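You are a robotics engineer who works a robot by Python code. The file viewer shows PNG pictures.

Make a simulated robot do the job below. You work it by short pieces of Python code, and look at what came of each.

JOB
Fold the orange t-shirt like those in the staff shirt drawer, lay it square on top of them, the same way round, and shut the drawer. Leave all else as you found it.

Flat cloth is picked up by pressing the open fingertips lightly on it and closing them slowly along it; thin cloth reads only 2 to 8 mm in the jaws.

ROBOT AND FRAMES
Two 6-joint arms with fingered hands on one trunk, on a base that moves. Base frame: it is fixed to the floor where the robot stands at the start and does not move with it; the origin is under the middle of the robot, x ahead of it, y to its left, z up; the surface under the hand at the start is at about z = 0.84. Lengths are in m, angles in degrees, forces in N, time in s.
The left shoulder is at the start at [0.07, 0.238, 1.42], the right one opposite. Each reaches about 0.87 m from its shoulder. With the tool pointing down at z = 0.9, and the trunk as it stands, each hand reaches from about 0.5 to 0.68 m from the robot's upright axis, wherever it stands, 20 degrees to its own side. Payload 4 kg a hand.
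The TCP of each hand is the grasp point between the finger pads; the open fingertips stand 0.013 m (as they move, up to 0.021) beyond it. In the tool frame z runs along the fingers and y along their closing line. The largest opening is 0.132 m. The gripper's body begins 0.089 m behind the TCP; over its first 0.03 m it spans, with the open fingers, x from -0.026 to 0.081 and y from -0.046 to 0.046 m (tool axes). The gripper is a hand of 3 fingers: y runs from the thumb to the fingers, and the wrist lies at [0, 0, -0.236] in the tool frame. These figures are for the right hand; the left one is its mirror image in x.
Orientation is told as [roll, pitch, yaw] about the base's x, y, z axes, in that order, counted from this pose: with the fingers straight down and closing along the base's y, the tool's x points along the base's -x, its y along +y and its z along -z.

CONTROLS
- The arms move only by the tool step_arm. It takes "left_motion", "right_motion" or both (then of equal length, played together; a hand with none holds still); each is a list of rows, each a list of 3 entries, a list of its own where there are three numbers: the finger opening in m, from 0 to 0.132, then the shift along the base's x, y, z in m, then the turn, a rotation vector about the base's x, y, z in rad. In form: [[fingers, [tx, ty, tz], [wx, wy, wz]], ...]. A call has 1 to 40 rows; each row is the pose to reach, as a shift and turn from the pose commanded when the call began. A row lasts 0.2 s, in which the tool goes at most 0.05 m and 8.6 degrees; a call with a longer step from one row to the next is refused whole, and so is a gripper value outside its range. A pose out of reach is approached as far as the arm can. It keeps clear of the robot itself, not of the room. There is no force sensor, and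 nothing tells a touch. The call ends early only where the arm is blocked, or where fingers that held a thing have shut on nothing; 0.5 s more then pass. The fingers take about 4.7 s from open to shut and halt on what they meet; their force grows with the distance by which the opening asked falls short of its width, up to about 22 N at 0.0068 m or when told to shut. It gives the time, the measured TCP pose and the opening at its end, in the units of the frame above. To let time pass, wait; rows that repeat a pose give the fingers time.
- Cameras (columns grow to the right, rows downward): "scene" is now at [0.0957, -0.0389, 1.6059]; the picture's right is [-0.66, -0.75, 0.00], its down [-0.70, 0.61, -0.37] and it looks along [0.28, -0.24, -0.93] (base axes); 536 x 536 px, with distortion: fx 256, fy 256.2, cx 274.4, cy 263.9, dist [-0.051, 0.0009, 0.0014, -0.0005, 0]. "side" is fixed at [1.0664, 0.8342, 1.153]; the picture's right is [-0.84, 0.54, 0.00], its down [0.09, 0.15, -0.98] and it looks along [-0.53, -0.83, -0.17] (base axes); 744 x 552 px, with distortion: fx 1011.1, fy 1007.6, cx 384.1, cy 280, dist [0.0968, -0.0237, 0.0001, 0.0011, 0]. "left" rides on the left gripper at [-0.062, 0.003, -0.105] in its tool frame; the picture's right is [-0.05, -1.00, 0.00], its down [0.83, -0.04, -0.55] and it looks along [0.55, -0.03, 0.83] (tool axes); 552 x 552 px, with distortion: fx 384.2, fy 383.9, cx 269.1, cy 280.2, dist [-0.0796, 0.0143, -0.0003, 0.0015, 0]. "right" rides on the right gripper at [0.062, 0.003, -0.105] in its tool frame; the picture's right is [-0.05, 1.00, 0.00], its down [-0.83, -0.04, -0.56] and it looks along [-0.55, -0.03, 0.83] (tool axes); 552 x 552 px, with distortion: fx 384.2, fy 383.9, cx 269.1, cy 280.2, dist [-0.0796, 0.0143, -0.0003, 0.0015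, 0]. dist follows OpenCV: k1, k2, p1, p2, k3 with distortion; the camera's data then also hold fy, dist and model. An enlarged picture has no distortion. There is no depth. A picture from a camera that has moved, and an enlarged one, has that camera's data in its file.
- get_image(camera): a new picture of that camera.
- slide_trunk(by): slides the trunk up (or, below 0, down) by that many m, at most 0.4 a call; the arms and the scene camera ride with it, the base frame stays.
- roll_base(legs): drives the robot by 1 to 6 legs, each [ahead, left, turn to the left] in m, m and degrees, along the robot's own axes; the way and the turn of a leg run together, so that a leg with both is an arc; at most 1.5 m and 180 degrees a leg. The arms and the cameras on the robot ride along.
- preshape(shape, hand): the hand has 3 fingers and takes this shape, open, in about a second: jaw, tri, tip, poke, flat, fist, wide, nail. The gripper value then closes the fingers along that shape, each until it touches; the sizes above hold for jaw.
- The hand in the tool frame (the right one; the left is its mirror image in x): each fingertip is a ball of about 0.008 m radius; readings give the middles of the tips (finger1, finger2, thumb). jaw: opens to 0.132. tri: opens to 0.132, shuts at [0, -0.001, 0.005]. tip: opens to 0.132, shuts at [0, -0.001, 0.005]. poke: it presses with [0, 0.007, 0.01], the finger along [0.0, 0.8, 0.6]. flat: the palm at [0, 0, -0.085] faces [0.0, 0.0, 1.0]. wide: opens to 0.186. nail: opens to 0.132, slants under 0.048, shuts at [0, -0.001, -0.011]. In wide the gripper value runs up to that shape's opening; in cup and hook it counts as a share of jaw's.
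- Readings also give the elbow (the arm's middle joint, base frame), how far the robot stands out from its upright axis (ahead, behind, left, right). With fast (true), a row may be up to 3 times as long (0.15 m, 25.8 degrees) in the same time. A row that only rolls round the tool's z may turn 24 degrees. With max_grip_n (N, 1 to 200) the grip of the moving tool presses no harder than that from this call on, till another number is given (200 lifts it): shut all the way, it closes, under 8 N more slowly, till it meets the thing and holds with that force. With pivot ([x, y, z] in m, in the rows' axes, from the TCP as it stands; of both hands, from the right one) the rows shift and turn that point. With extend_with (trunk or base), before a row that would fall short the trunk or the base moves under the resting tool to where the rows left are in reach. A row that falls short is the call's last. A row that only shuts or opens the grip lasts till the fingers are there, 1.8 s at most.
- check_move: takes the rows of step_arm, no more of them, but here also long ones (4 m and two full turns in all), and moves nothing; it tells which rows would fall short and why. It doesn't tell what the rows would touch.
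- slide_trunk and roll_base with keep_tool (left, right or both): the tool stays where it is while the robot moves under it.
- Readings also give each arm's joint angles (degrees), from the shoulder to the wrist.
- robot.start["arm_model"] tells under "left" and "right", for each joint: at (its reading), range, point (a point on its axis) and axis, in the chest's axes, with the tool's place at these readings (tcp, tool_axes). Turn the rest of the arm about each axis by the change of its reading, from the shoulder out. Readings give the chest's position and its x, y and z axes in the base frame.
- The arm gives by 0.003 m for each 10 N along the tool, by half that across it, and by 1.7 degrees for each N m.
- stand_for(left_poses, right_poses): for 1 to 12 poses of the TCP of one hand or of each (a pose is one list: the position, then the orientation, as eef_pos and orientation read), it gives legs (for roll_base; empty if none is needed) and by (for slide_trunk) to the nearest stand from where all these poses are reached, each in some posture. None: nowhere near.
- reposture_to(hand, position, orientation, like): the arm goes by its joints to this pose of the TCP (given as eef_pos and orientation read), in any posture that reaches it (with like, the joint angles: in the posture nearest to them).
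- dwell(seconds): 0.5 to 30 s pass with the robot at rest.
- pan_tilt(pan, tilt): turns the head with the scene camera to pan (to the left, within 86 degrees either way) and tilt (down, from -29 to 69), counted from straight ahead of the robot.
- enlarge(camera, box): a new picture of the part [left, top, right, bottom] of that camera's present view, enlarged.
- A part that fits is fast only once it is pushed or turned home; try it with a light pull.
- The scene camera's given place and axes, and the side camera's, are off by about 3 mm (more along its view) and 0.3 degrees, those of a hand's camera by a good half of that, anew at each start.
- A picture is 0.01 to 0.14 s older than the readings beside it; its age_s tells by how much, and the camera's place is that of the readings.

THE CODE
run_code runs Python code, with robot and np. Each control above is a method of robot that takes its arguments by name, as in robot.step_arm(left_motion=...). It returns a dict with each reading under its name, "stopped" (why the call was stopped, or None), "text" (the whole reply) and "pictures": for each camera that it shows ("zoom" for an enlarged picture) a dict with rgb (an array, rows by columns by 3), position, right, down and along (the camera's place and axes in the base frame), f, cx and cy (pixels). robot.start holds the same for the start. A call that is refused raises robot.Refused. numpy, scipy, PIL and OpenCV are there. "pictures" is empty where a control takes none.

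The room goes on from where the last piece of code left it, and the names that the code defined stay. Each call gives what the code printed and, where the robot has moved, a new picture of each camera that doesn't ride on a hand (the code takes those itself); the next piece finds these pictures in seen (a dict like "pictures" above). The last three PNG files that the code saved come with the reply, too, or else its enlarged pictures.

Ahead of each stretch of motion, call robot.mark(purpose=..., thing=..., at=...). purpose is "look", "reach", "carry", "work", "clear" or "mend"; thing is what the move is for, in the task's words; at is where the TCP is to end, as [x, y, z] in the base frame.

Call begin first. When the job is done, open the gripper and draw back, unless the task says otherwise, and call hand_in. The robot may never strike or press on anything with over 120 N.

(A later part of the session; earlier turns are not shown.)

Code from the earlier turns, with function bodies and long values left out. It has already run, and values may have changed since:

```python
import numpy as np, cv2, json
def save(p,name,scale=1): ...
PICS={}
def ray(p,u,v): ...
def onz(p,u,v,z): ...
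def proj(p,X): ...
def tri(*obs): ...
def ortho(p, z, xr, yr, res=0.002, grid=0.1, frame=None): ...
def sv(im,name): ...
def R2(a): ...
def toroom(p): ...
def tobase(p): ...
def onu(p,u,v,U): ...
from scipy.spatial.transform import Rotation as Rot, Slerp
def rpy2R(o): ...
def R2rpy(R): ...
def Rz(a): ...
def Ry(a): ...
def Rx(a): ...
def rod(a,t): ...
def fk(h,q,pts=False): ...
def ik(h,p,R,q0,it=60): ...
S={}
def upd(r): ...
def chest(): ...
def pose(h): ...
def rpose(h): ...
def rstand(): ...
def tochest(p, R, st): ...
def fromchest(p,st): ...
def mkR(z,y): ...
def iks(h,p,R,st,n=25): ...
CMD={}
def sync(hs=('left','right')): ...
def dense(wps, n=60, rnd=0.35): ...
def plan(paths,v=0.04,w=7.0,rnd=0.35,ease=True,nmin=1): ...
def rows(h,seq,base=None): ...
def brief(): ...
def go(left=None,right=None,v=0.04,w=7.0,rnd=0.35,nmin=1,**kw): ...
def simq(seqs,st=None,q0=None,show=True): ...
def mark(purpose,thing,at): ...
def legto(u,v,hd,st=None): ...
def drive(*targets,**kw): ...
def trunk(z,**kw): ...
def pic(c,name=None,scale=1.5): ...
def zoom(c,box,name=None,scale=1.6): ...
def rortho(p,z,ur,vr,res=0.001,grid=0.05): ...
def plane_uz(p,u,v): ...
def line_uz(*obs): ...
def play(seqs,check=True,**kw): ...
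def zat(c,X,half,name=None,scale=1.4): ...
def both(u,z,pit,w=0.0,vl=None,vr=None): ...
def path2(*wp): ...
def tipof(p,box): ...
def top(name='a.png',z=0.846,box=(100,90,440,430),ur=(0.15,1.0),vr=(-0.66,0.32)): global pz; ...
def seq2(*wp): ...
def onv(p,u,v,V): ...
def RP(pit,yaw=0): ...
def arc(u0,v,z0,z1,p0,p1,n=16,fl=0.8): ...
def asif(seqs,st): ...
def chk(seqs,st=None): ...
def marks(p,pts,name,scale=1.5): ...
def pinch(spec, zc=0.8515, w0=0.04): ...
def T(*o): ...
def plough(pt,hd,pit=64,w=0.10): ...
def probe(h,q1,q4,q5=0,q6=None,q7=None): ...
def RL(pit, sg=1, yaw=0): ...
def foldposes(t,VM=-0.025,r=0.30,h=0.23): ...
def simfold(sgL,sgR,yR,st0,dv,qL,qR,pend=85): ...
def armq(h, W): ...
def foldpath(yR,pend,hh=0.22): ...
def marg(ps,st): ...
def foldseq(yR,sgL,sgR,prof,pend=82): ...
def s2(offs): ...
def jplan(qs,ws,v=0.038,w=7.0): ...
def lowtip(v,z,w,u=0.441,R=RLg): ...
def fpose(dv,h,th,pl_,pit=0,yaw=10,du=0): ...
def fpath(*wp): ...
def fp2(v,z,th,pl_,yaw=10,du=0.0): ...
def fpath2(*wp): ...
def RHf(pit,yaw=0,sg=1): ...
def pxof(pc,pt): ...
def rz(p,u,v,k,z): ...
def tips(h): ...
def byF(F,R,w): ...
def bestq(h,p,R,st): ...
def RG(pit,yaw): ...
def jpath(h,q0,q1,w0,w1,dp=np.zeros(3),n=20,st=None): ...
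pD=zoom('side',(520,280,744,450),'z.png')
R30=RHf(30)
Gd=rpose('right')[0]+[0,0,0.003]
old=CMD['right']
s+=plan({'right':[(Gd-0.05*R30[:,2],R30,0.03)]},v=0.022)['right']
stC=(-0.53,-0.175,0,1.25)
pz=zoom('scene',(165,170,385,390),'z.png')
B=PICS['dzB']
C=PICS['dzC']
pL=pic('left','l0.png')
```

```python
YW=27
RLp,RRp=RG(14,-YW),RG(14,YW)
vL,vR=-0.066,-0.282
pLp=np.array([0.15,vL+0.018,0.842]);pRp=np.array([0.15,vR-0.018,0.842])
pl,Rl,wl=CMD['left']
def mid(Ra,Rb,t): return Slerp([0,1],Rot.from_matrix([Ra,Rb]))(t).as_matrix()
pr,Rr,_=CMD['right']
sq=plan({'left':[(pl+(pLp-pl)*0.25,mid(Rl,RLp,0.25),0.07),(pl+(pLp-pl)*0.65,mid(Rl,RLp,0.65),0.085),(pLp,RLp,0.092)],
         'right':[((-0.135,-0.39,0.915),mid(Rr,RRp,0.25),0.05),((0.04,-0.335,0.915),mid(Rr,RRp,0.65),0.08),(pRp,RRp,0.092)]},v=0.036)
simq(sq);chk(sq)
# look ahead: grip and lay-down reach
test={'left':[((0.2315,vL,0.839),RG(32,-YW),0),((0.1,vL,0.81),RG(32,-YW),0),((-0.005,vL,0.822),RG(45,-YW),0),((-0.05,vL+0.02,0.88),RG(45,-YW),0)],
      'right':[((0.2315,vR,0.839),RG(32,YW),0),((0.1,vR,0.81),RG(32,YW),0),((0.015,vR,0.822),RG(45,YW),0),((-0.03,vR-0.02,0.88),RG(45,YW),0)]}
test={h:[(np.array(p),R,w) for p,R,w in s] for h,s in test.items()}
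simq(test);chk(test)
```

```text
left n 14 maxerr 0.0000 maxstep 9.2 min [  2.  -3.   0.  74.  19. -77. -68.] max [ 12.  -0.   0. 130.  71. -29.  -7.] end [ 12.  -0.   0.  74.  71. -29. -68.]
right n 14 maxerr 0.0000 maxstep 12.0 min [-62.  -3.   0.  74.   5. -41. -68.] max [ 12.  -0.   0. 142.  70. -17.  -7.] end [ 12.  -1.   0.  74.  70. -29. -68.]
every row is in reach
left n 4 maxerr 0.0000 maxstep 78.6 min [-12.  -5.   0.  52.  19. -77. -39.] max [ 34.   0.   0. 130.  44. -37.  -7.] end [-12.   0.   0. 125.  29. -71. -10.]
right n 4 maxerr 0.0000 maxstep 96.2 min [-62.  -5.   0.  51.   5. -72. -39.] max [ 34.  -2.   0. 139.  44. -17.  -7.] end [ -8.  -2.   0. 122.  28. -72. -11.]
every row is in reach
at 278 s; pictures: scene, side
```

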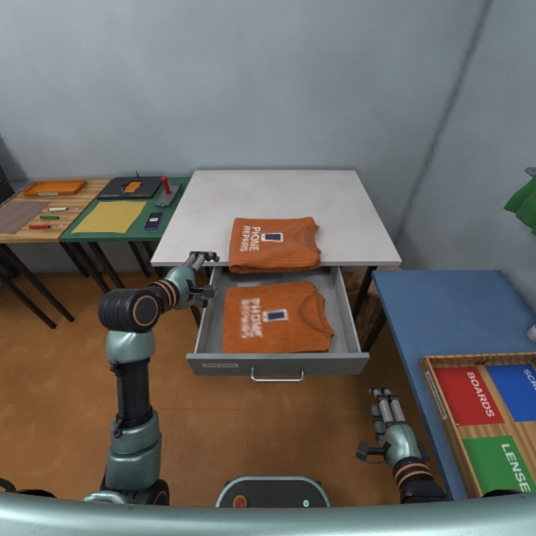

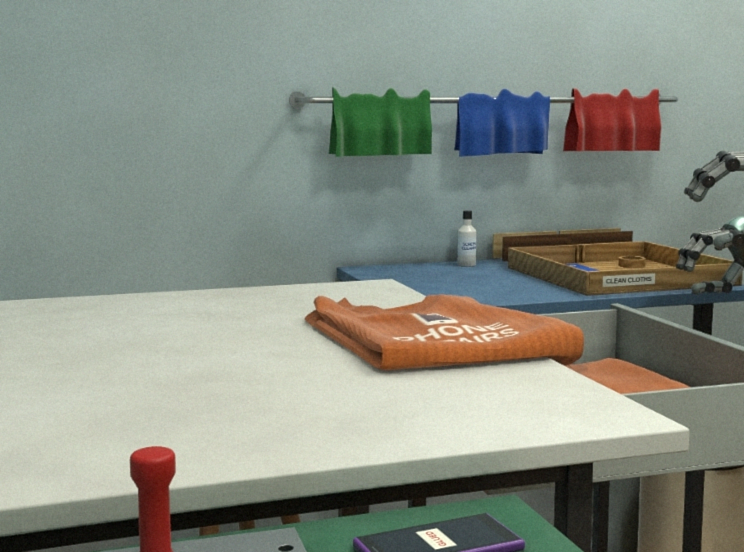

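```python
mark('reach','orange t-shirt',pRp)
play(sq);brief()
pL=pic('left','l0.png');pR=pic('right','r0.png');PICS['lG']=pL;PICS['rG']=pR
pD=zoom('side',(454,240,744,460),'z.png')
```

```text
left [ 0.1506 -0.0469  0.8418] rpy [  77.5   -6.3 -116.2] w 0.0909 err [ 0.0006  0.0011 -0.0002] q [11.3, -0.1, 0.0, 75.4, 70.0, -28.6, -67.5]
right [ 0.1506 -0.3002  0.8413] rpy [ 77.7   6.2 -63.5] w 0.0909 err [ 0.0006 -0.0002 -0.0007] q [11.7, -0.9, 0.0, 74.6, 70.5, -28.7, -69.0]
stand [-0.5355 -0.1774 -0.1     1.2503] t 280.9 stopped None
at 281 s; pictures: scene, side, l0.png, r0.png, z.png
```

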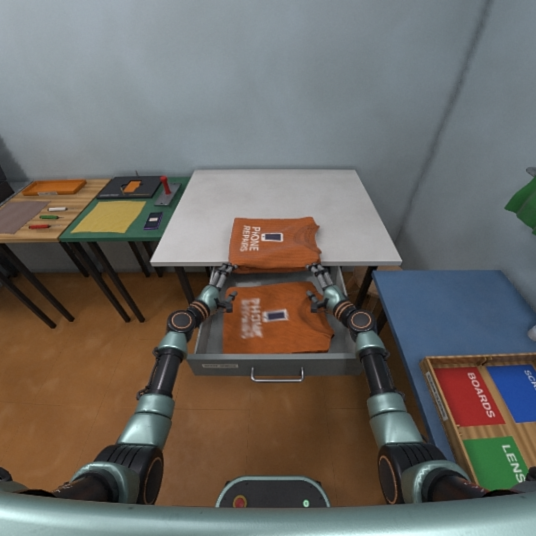

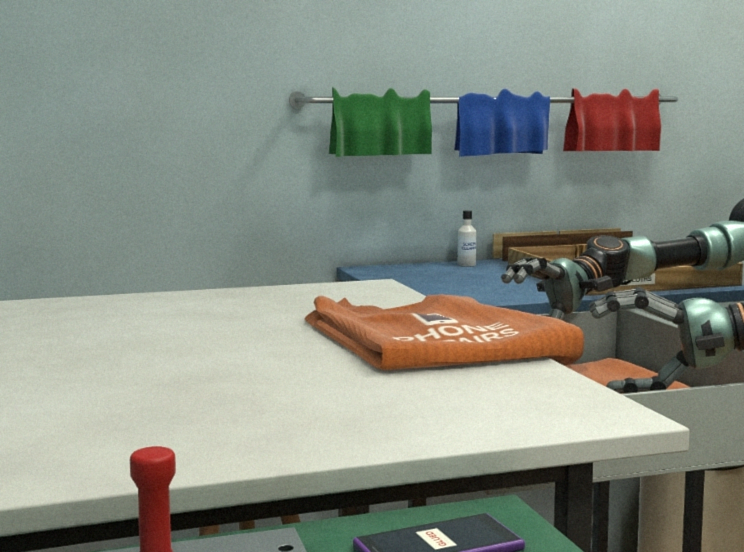

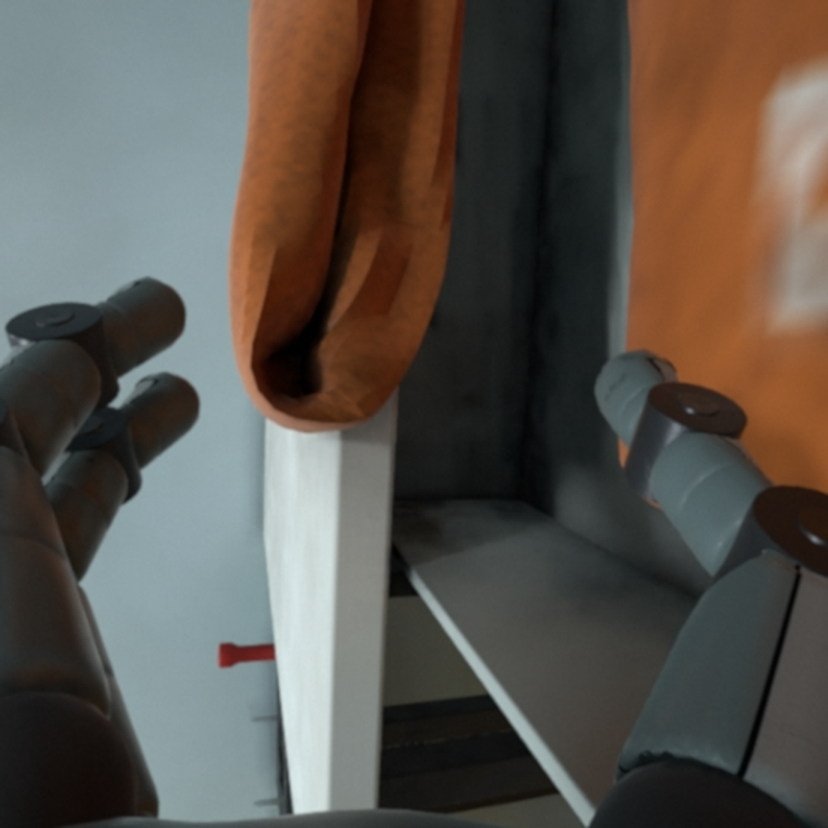

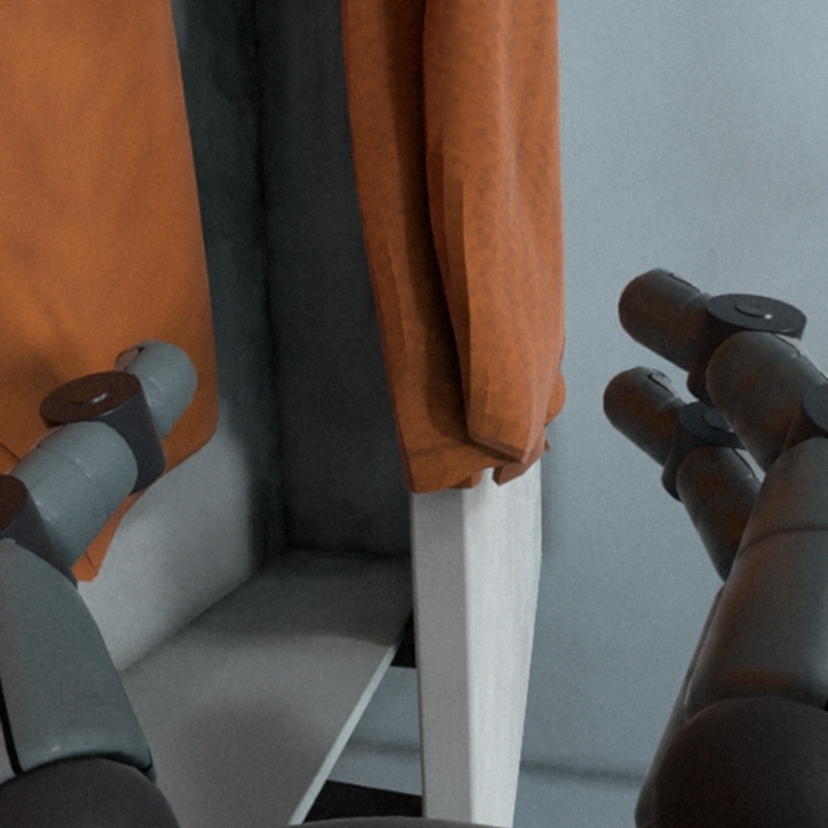

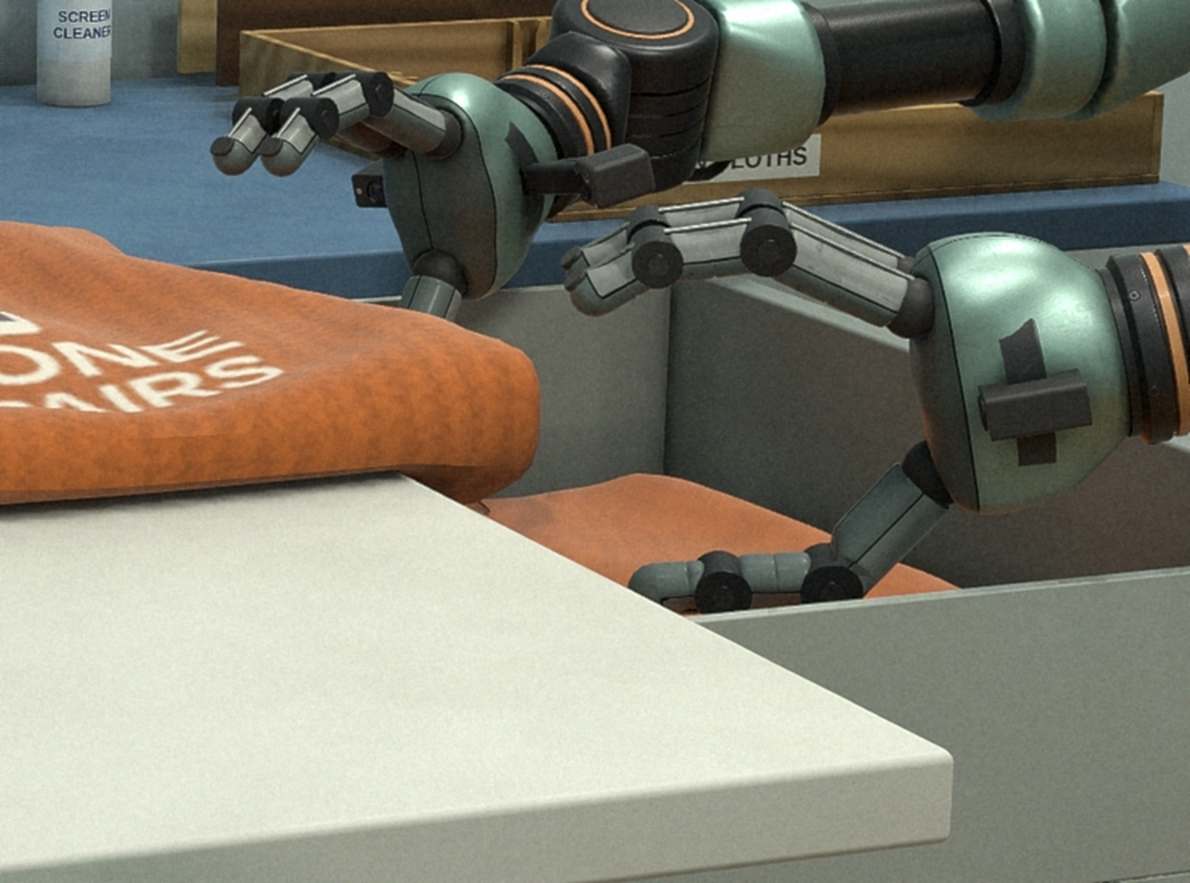

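```python
def curve_at_v(p,pts,k,V):
    pts=np.array(pts,float);t=np.linspace(0,len(pts)-1,60);P=np.c_[np.interp(t,range(len(pts)),pts[:,0]),np.interp(t,range(len(pts)),pts[:,1])]
    return [[toroom(x) for x in ray(p,a/k,b/k)] for a,b in P]
def meet(pa,ca,ka,pb,cb,kb):
    A_=curve_at_v(pa,ca,ka,0);B_=curve_at_v(pb,cb,kb,0);out=[]
    for o1,w1 in A_[::8]:
        best=None
        for o2,w2 in B_:
            ts=np.linalg.lstsq(np.c_[w1,-w2],o2-o1,rcond=None)[0];x1=o1+w1*ts[0];d=np.linalg.norm(x1-(o2+w2*ts[1]))
            if best is None or d<best[0]:best=(d,x1)
        out.append(np.r_[best[1],best[0]].round(3))
    return np.array(out)
lowC=[(258,388),(268,398),(300,402),(350,399),(450,397),(520,394),(570,386),(603,376)]
upC=[(256,376),(275,371),(310,374),(350,378),(400,382),(480,381),(540,376),(580,368),(597,345)]
print('left low',meet(pL,[(385,405),(420,345),(447,270),(456,170),(465,10)],1.5,C,lowC,1.6))
print('left up',meet(pL,[(253,370),(268,280),(300,190),(350,70)],1.5,C,upC,1.6))
print('right low',meet(pR,[(412,490),(392,420),(372,290),(353,150),(342,10)],1.5,C,lowC,1.6))
print('right up',meet(pR,[(470,435),(468,340),(450,260),(432,180),(425,20)],1.5,C,upC,1.6))
print('rim',onu(pL,340/1.5,440/1.5,0.24),onu(pL,396/1.5,440/1.5,0.24),onu(pR,463/1.5,500/1.5,0.24),onu(pR,412/1.5,500/1.5,0.24))
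print('stack',T((pL,628,455,1.5),(C,245,461,1.6)),T((pR,217,425,1.5),(C,568,434,1.6)),T((pR,88,581,1.5),(C,613,487,1.6)))
```

```text
left low [[ 0.189 -0.04   0.837  0.   ]
 [ 0.193 -0.049  0.83   0.   ]
 [ 0.197 -0.059  0.824  0.001]
 [ 0.201 -0.071  0.819  0.001]
 [ 0.207 -0.086  0.814  0.001]
 [ 0.214 -0.105  0.811  0.002]
 [ 0.213 -0.127  0.811  0.   ]
 [ 0.219 -0.157  0.809  0.003]]
left up [[ 0.187 -0.048  0.873  0.   ]
 [ 0.188 -0.058  0.871  0.001]
 [ 0.188 -0.067  0.87   0.   ]
 [ 0.188 -0.077  0.868  0.002]
 [ 0.191 -0.087  0.865  0.001]
 [ 0.192 -0.097  0.861  0.   ]
 [ 0.194 -0.112  0.856  0.001]
 [ 0.199 -0.127  0.851  0.001]]
right low [[ 0.23  -0.343  0.822  0.002]
 [ 0.227 -0.328  0.819  0.002]
 [ 0.223 -0.312  0.817  0.   ]
 [ 0.218 -0.288  0.816  0.002]
 [ 0.216 -0.264  0.814  0.002]
 [ 0.215 -0.24   0.812  0.   ]
 [ 0.214 -0.216  0.811  0.002]
 [ 0.214 -0.191  0.81   0.001]]
right up [[ 0.229 -0.322  0.843  0.   ]
 [ 0.213 -0.304  0.846  0.001]
 [ 0.209 -0.288  0.847  0.001]
 [ 0.207 -0.275  0.844  0.002]
 [ 0.208 -0.262  0.842  0.001]
 [ 0.21  -0.248  0.839  0.001]
 [ 0.211 -0.229  0.837  0.002]
 [ 0.205 -0.205  0.839  0.003]]
rim [ 0.24   -0.0217  0.8406] [ 0.24   -0.0218  0.8194] [ 0.24   -0.3485  0.8384] [ 0.24   -0.3489  0.8188]
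stack (array([ 0.1706, -0.0204,  0.7711]), [0.0085, 0.0085]) (array([ 0.2261, -0.3167,  0.7456]), [0.0006, 0.0006]) (array([ 0.1602, -0.3526,  0.7433]), [0.0024, 0.0024])
at 281 s; pictures: none, as the robot has not moved
```

```python
def byT(Tt,R,w): return (np.array(Tt,float)-R@np.array([0,-(w/2+0.009),0.004]),R,w)
Wk=[0.012,0.025,0.04,0.06,0.092];TH=[32,26,19,13,11];TZ=[0.8255,0.819,0.812,0.804,0.789]
TU={'right':[0.2275,0.227,0.2295,0.232,0.232],'left':[0.2275,0.227,0.227,0.228,0.228]}
VV={'left':vL,'right':vR};YY={'left':-YW,'right':YW}
def gp(h,w): return byT((np.interp(w,Wk,TU[h]),VV[h],np.interp(w,Wk,TZ)),RG(np.interp(w,Wk,TH),YY[h]),w)
sq=plan({h:[gp(h,0.092)] for h in VV},v=0.025)
for h in VV:
    sq[h]+=[gp(h,w) for w in np.linspace(0.092,0.012,17)[1:]]
    sq[h].append((sq[h][-1][0],sq[h][-1][1],0.0));print(h,sq[h][-1][0])
simq(sq)
mark('reach','orange t-shirt',sq['right'][-1][0])
play(sq);brief()
pL=pic('left','l0.png');pR=pic('right','r0.png')
pz=zoom('scene',(195,190,355,350),'z.png')
```

```text
left [ 0.2324 -0.0642  0.8401]
right [ 0.2324 -0.2838  0.8401]
left n 23 maxerr 0.0000 maxstep 7.7 min [  11.   -2.    0.   43.   45.  -37. -100.] max [ 34.  -0.   0.  75.  97. -26. -39.] end [ 34.  -2.   0.  52.  45. -37. -39.]
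right n 23 maxerr 0.0000 maxstep 8.5 min [  12.   -3.    0.   40.   44.  -37. -102.] max [ 34.  -1.   0.  75. 100. -25. -39.] end [ 34.  -3.   0.  51.  44. -37. -39.]
left [ 0.2342 -0.064   0.846 ] rpy [  61.6  -13.9 -113.3] w 0.0158 err [0.0017 0.0002 0.0059] q [33.3, -1.9, 0.0, 54.3, 44.0, -37.7, -37.9]
right [ 0.2345 -0.2843  0.8457] rpy [ 61.8  13.6 -66.4] w 0.0139 err [ 0.002  -0.0005  0.0056] q [33.7, -2.5, 0.0, 53.4, 44.1, -37.3, -38.9]
stand [-0.5355 -0.1774 -0.1     1.2504] t 286.3 stopped None
at 288 s; pictures: scene, side, l0.png, r0.png, z.png
```

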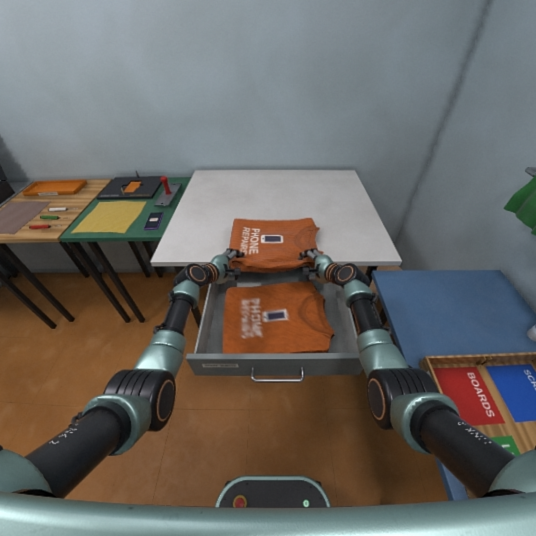

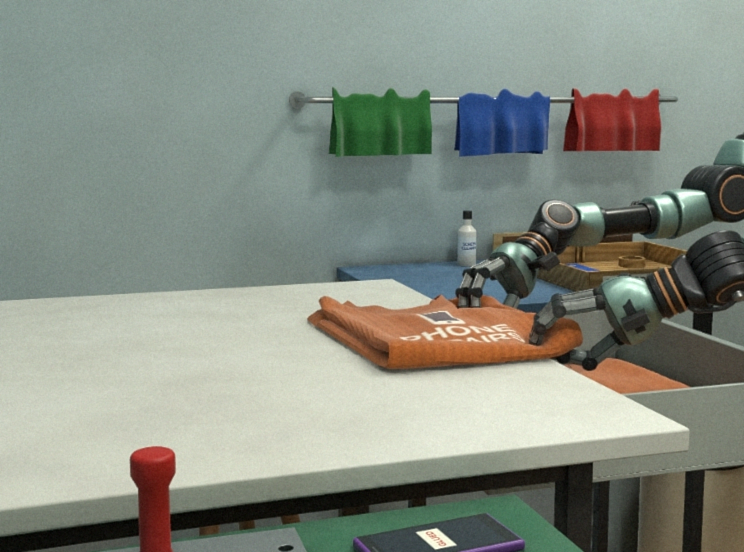

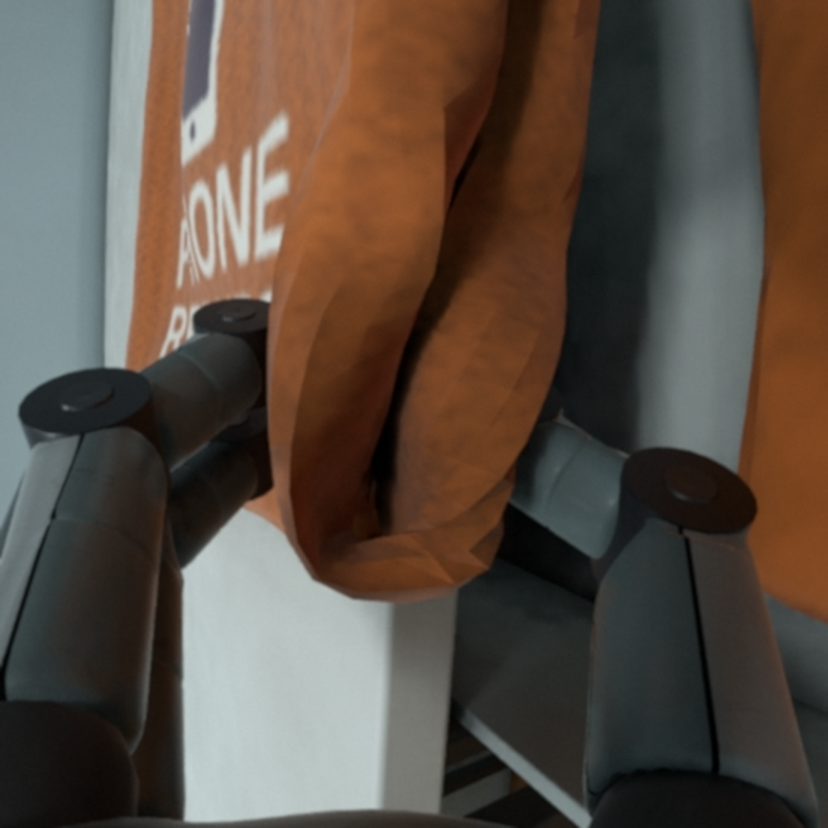

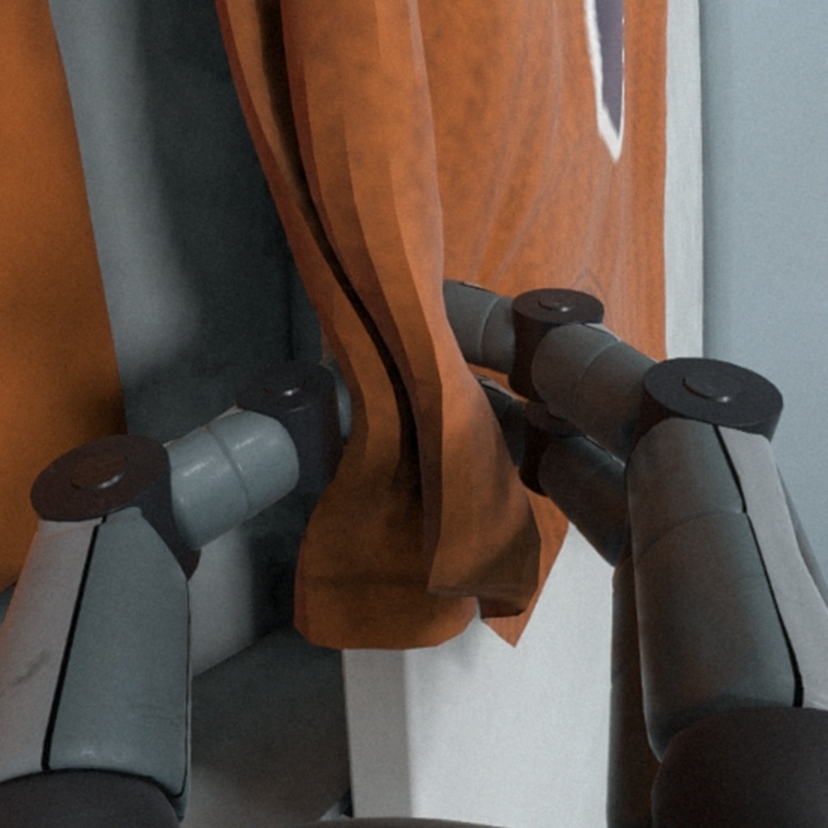

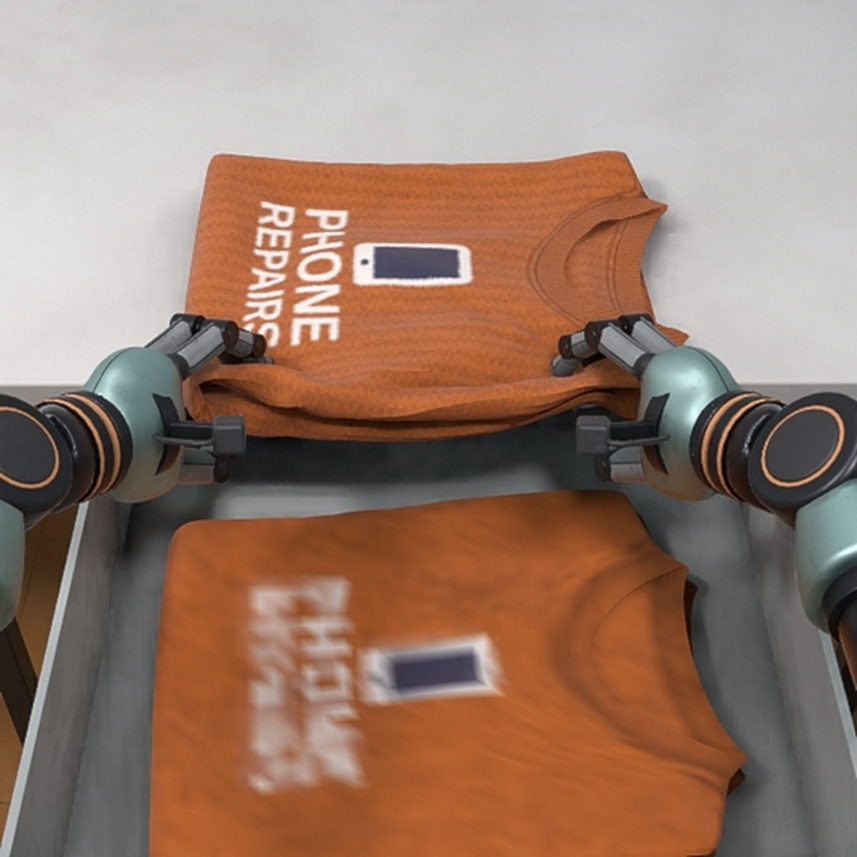

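```python
gL,gR=CMD['left'][0].copy(),CMD['right'][0].copy()
def hp(u,z,pit,lead=0.0105,dv=0.0,w=0.0):
    a=np.degrees(lead/0.22)
    return {'left':(np.array([u-lead/2,gL[1]+dv,z]),Rz(a)@RG(pit,-YW),w),'right':(np.array([u+lead/2,gR[1]+dv,z]),Rz(a)@RG(pit,YW),w)}
def both(*ks): return {h:[k[h] for k in ks] for h in ('left','right')}
sq=plan(both(hp(0.226,0.853,32,0),hp(0.20,0.853,28,0.004),hp(0.11,0.828,24,0.0105)),v=0.014)
simq(sq)
mark('carry','orange t-shirt',(0.015,gR[1],0.822))
play(sq);brief()
pL=pic('left','l0.png');pR=pic('right','r0.png')
pz=zoom('scene',(185,200,365,380),'z.png')
```

```text
left n 12 maxerr 0.0000 maxstep 5.2 min [  4.  -4.   0.  54.  41. -40. -40.] max [ 33.  -2.   0.  87.  44. -34. -35.] end [  4.  -4.   0.  87.  43. -34. -40.]
right n 12 maxerr 0.0000 maxstep 4.5 min [  8.  -3.   0.  53.  41. -40. -47.] max [ 34.  -2.   0.  82.  51. -37. -35.] end [  8.  -2.   0.  82.  51. -38. -47.]
left [ 0.1054 -0.0645  0.8281] rpy [  68.3  -10.8 -112.4] w 0.0128 err [ 0.0006 -0.0003  0.0001] q [4.0, -4.2, 0.0, 88.0, 42.4, -34.6, -39.7]
right [ 0.1158 -0.2838  0.827 ] rpy [ 68.3  10.7 -62.2] w 0.0108 err [ 0.0006  0.     -0.001 ] q [8.0, -2.1, 0.0, 83.2, 50.5, -38.4, -46.9]
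stand [-0.5355 -0.1774 -0.1     1.2503] t 291.9 stopped None
at 293 s; pictures: scene, side, l0.png, r0.png, z.png
```

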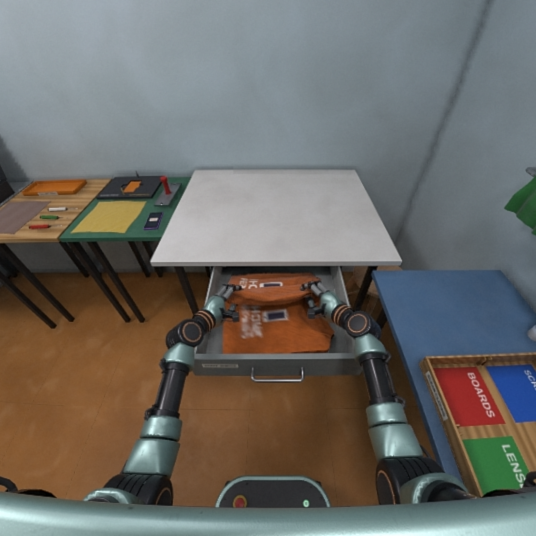

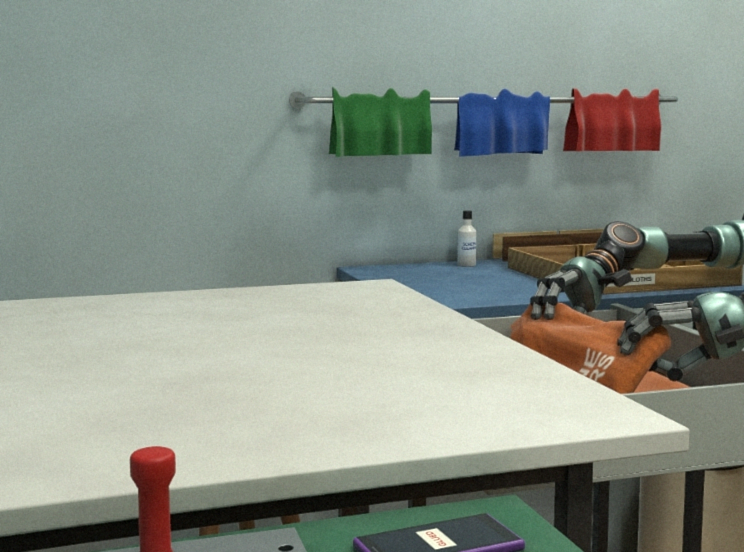

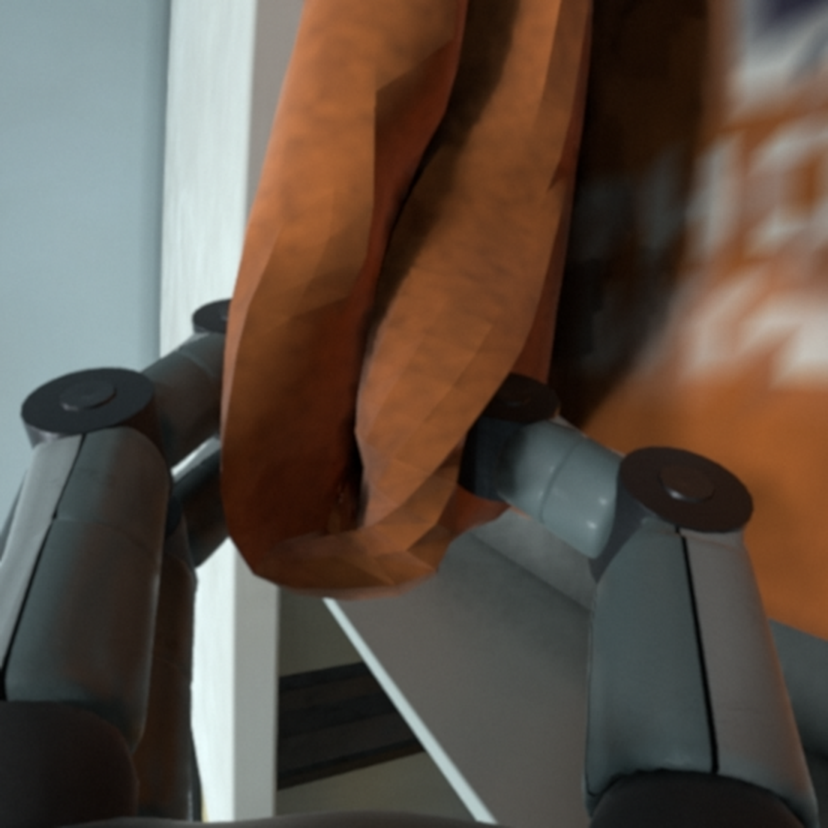

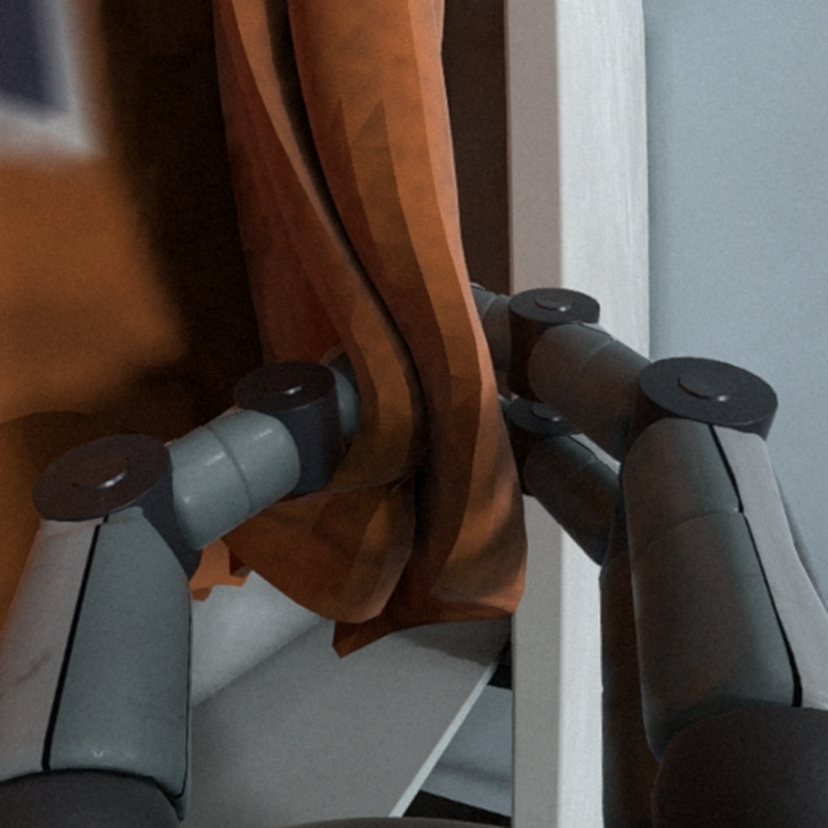

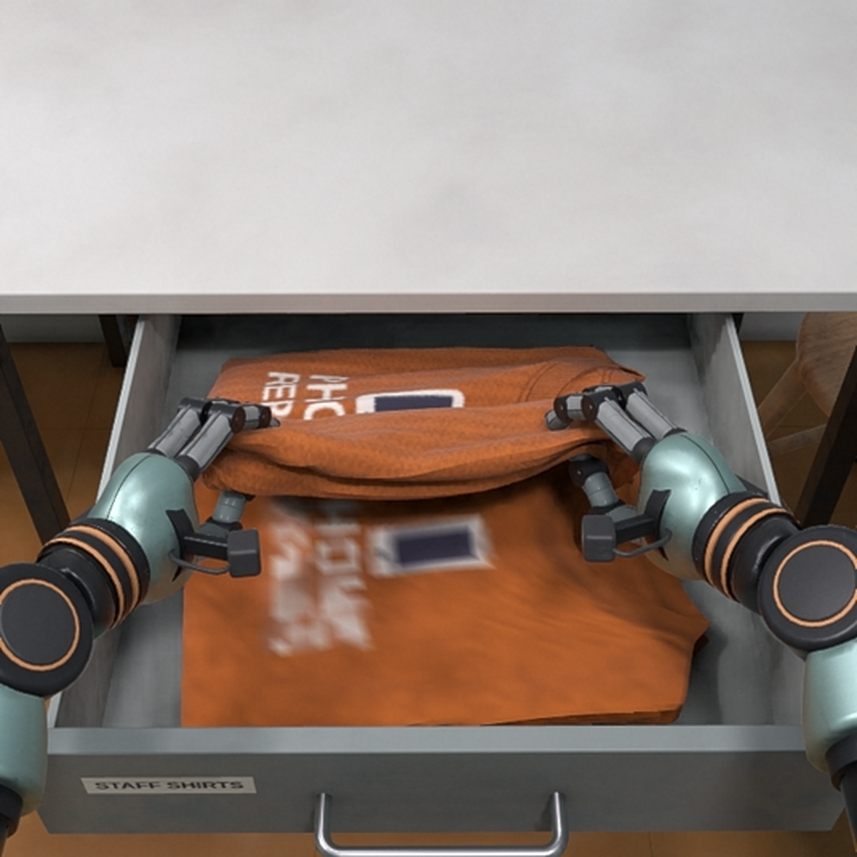

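```python
sq=plan(both(hp(0.045,0.826,36,0.0105)),v=0.013)
play(sq);brief()
pz=zoom('scene',(185,220,365,400),'z.png')
a=rortho(pz,0.755,(-0.12,0.32),(-0.45,0.08),0.0007);sv(a,'a.png')
sv(rortho(C,0.74,(-0.12,0.32),(-0.45,0.08),0.0007),'b.png')
```

```text
left [ 0.0401 -0.0637  0.8256] rpy [  57.1  -15.3 -109.5] w 0.0121 err [ 0.0004  0.0005 -0.0004] q [-3.9, -5.5, 0.0, 103.0, 28.6, -49.8, -22.6]
right [ 0.0512 -0.2838  0.8254] rpy [ 57.1  15.5 -64.6] w 0.0103 err [ 0.0009  0.     -0.0006] q [0.3, -2.7, 0.0, 98.7, 35.9, -52.9, -28.1]
stand [-0.5355 -0.1774 -0.1     1.2503] t 295.3 stopped None
at 296 s; pictures: scene, side, z.png, a.png, b.png
```

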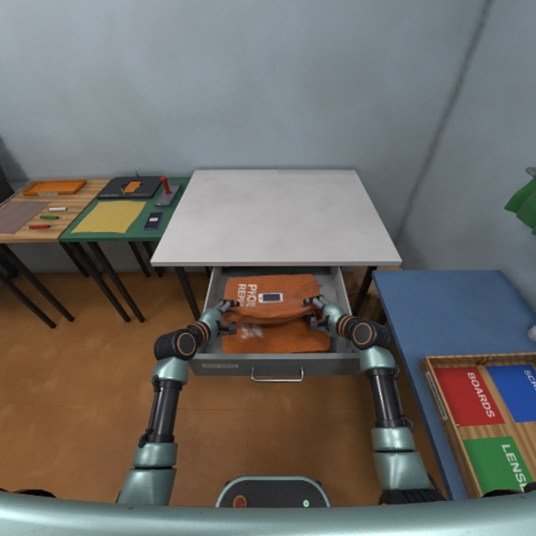

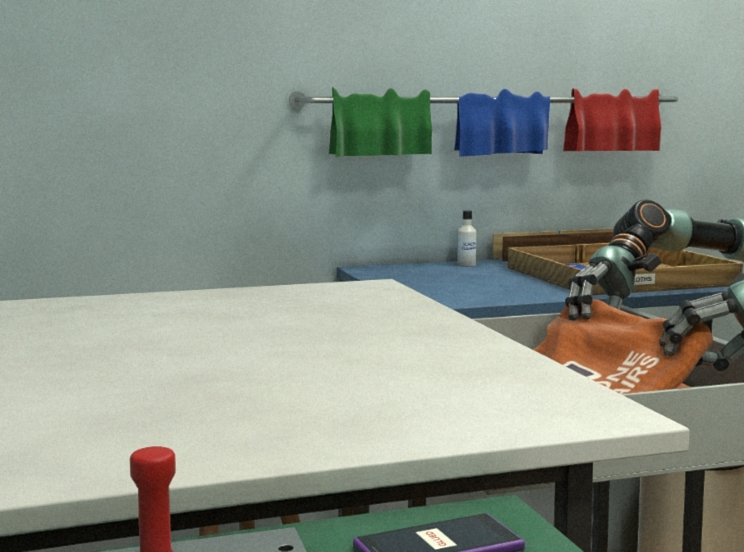

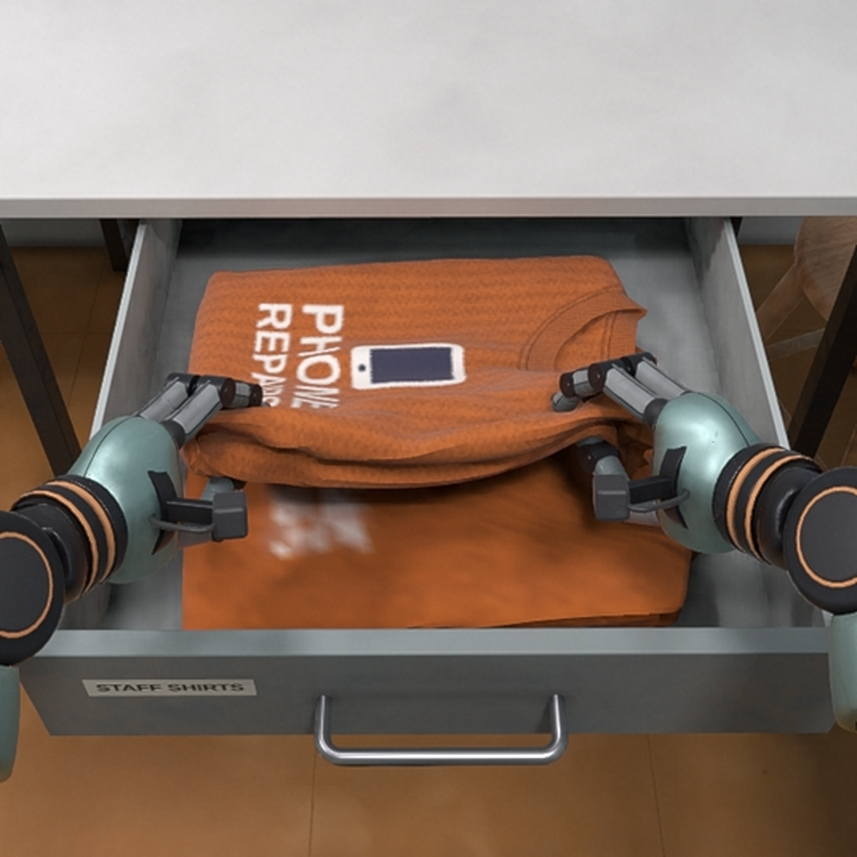

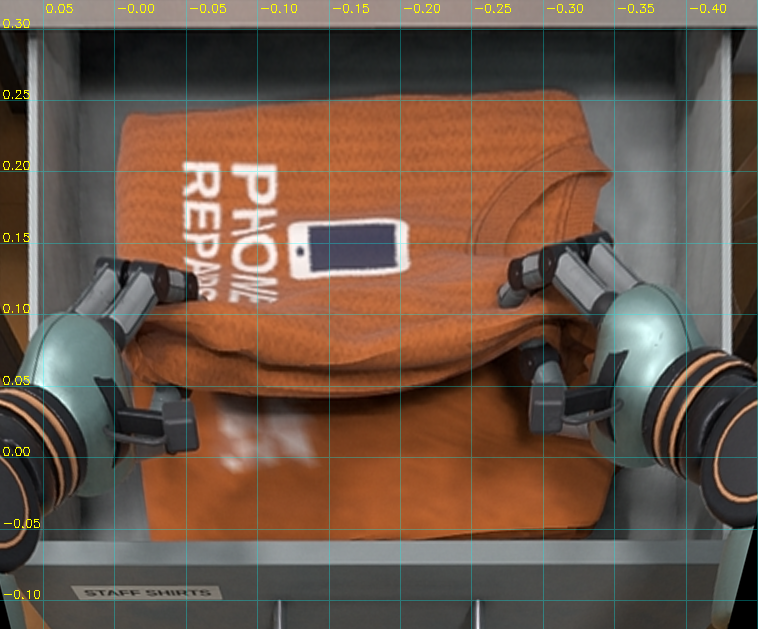

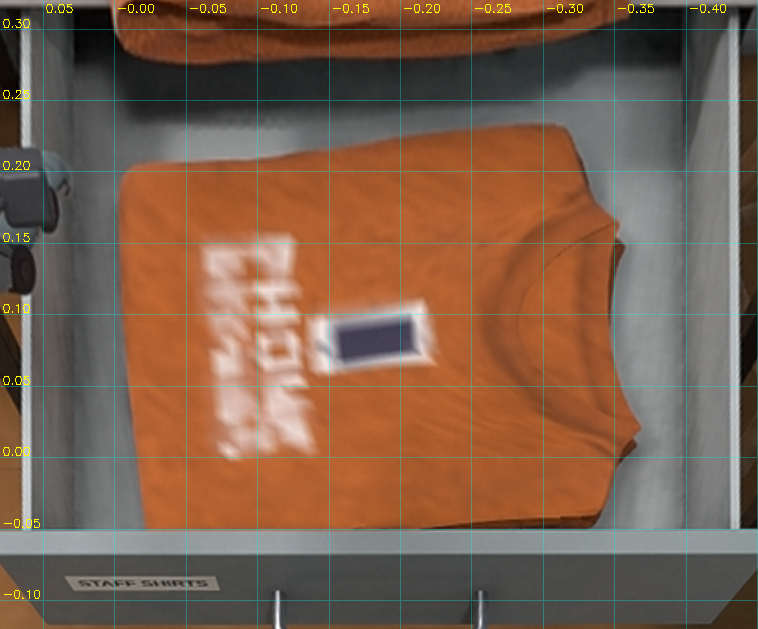

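```python
sq=plan(both(hp(0.0125,0.824,41,0.021,-0.007)),v=0.009)
simq(sq);play(sq);brief()
pz=zoom('scene',(185,220,365,400),'z.png')
sv(rortho(pz,0.76,(-0.12,0.32),(-0.45,0.08),0.0007),'a.png')
pL=pic('left','l0.png')
```

```text
left n 6 maxerr 0.0000 maxstep 1.7 min [ -9.  -9.   0. 103.  22. -55. -23.] max [ -4.  -6.   0. 109.  29. -50. -17.] end [ -9.  -9.   0. 109.  22. -55. -17.]
right n 6 maxerr 0.0000 maxstep 1.7 min [ -1.  -3.   0.  99.  36. -60. -28.] max [  0.  -0.   0. 102.  36. -53. -25.] end [ -1.  -0.   0. 102.  36. -60. -25.]
left [ 0.0021 -0.0714  0.8234] rpy [  52.4  -17.  -105.4] w 0.0117 err [ 0.0001 -0.0002 -0.0006] q [-9.4, -10.1, 0.0, 110.1, 21.2, -54.8, -17.9]
right [ 0.0237 -0.2907  0.8233] rpy [ 52.4  17.3 -63.3] w 0.0101 err [ 0.0007  0.0001 -0.0007] q [-1.4, -0.3, 0.0, 102.8, 36.6, -60.1, -25.0]
stand [-0.5355 -0.1774 -0.1     1.2503] t 297.4 stopped None
at 298 s; pictures: scene, side, z.png, a.png, l0.png
```

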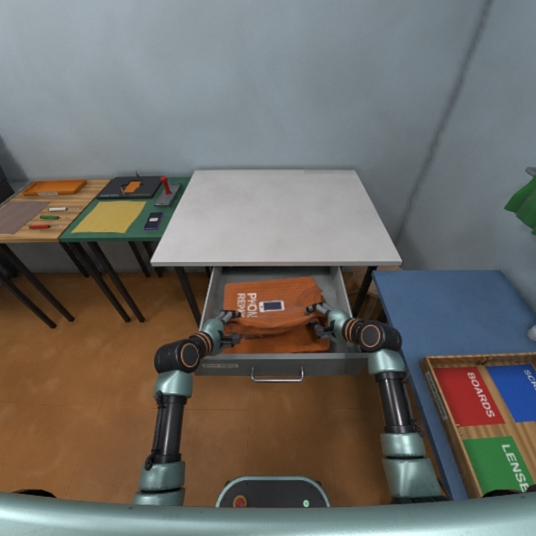

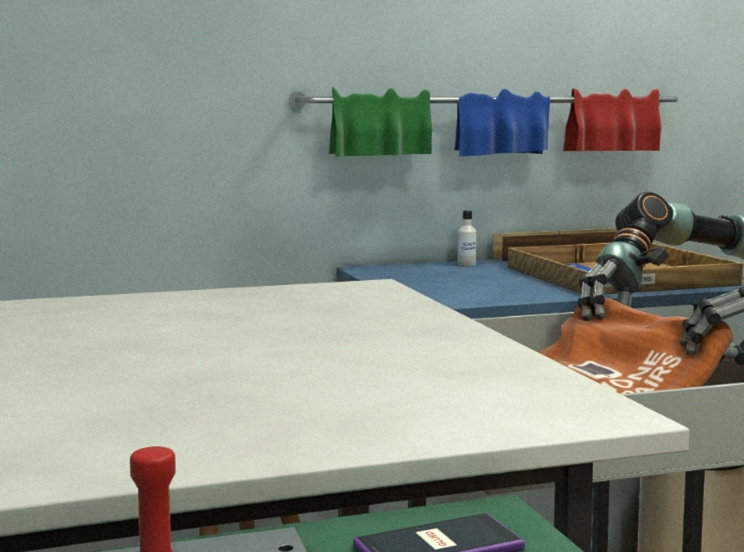

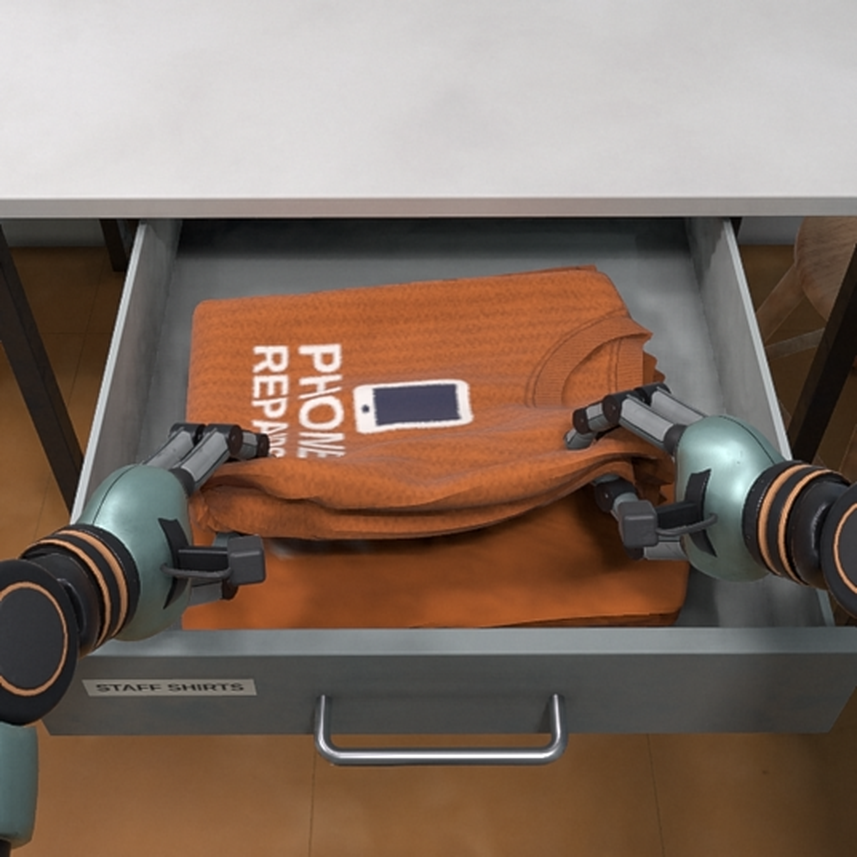

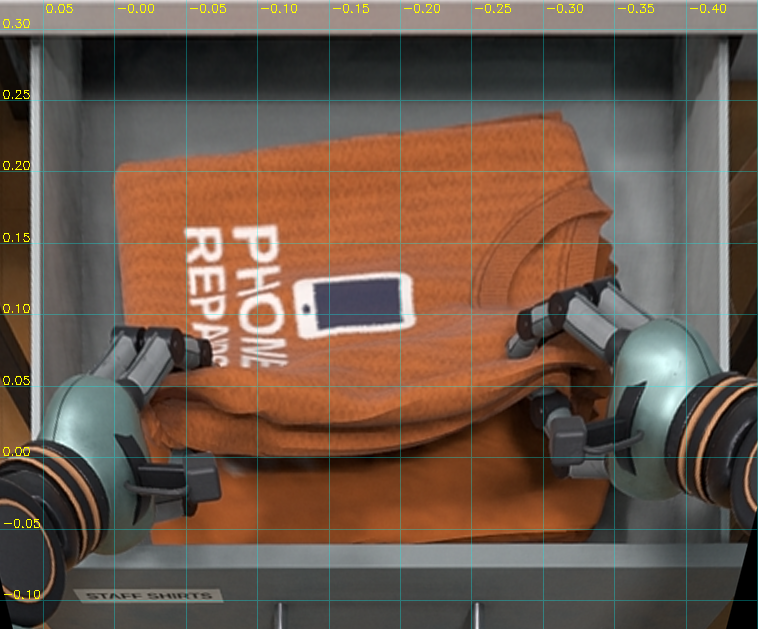

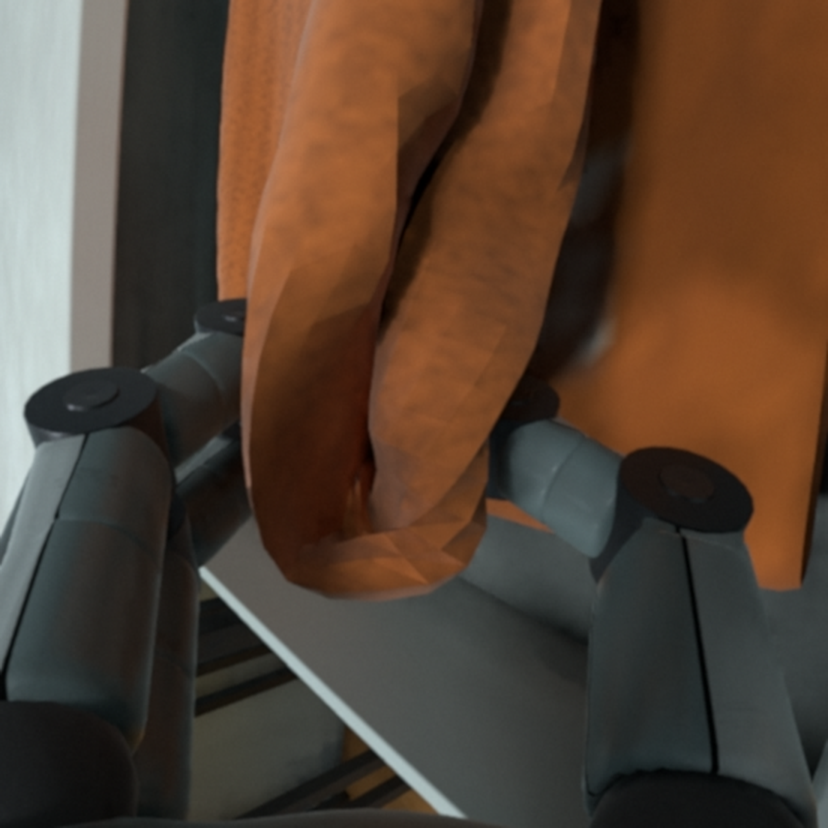

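```python
sq={};old=dict(CMD)
for h,sg in (('left',1),('right',-1)):
    p,R,_=CMD[h];w0=S[h+'_width'];Tt=p+R@np.array([0,-(w0/2+0.009),0.004])
    s=[byT(Tt+np.array([0,sg*0.004,0])*t,R,0.016+(0.058-0.016)*t) for t in np.linspace(0,1,8)]
    CMD[h]=s[-1];sq[h]=s
e={h:[(CMD[h][0]+[-0.045,sg*0.018,0.028],CMD[h][1],0.058),(CMD[h][0]+[-0.085,sg*0.05,0.055],Ry(-4)@CMD[h][1],0.058)] for h,sg in (('left',1),('right',-1))}
s2=plan(e,v=0.018)
CMD.update(old)
sq={h:sq[h]+s2[h] for h in sq}
simq(sq);chk(sq)
mark('clear','orange t-shirt',sq['right'][-1][0])
play(sq);brief()
pz=zoom('scene',(185,220,365,400),'z.png')
sv(rortho(pz,0.765,(-0.12,0.32),(-0.45,0.08),0.0007),'a.png')
pL=pic('left','l0.png');pR=pic('right')
```

```text
left n 16 maxerr 0.0000 maxstep 3.7 min [-21. -10.   0. 109.  21. -62. -18.] max [ -6.   6.   0. 131.  29. -55.  -6.] end [-21.   6.   0. 131.  29. -56.  -6.]
right n 16 maxerr 0.0000 maxstep 3.9 min [-14.  -0.   0. 102.  36. -66. -25.] max [  2.  18.   0. 124.  45. -58. -12.] end [-14.  18.   0. 124.  45. -58. -12.]
every row is in reach
left [-0.0676 -0.0151  0.8968] rpy [  56.2  -16.2 -106.6] w 0.057 err [0.0003 0.0007 0.0003] q [-21.8, 6.4, 0.0, 132.0, 29.1, -56.4, -6.2]
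right [-0.0458 -0.3431  0.897 ] rpy [ 55.6  15.5 -62.6] w 0.0572 err [ 0.0005  0.0002 -0.0001] q [-13.7, 17.9, 0.0, 125.0, 45.1, -58.6, -11.8]
stand [-0.5355 -0.1774 -0.1     1.2503] t 302.3 stopped None
at 302 s; pictures: scene, side, z.png, a.png, l0.png
```

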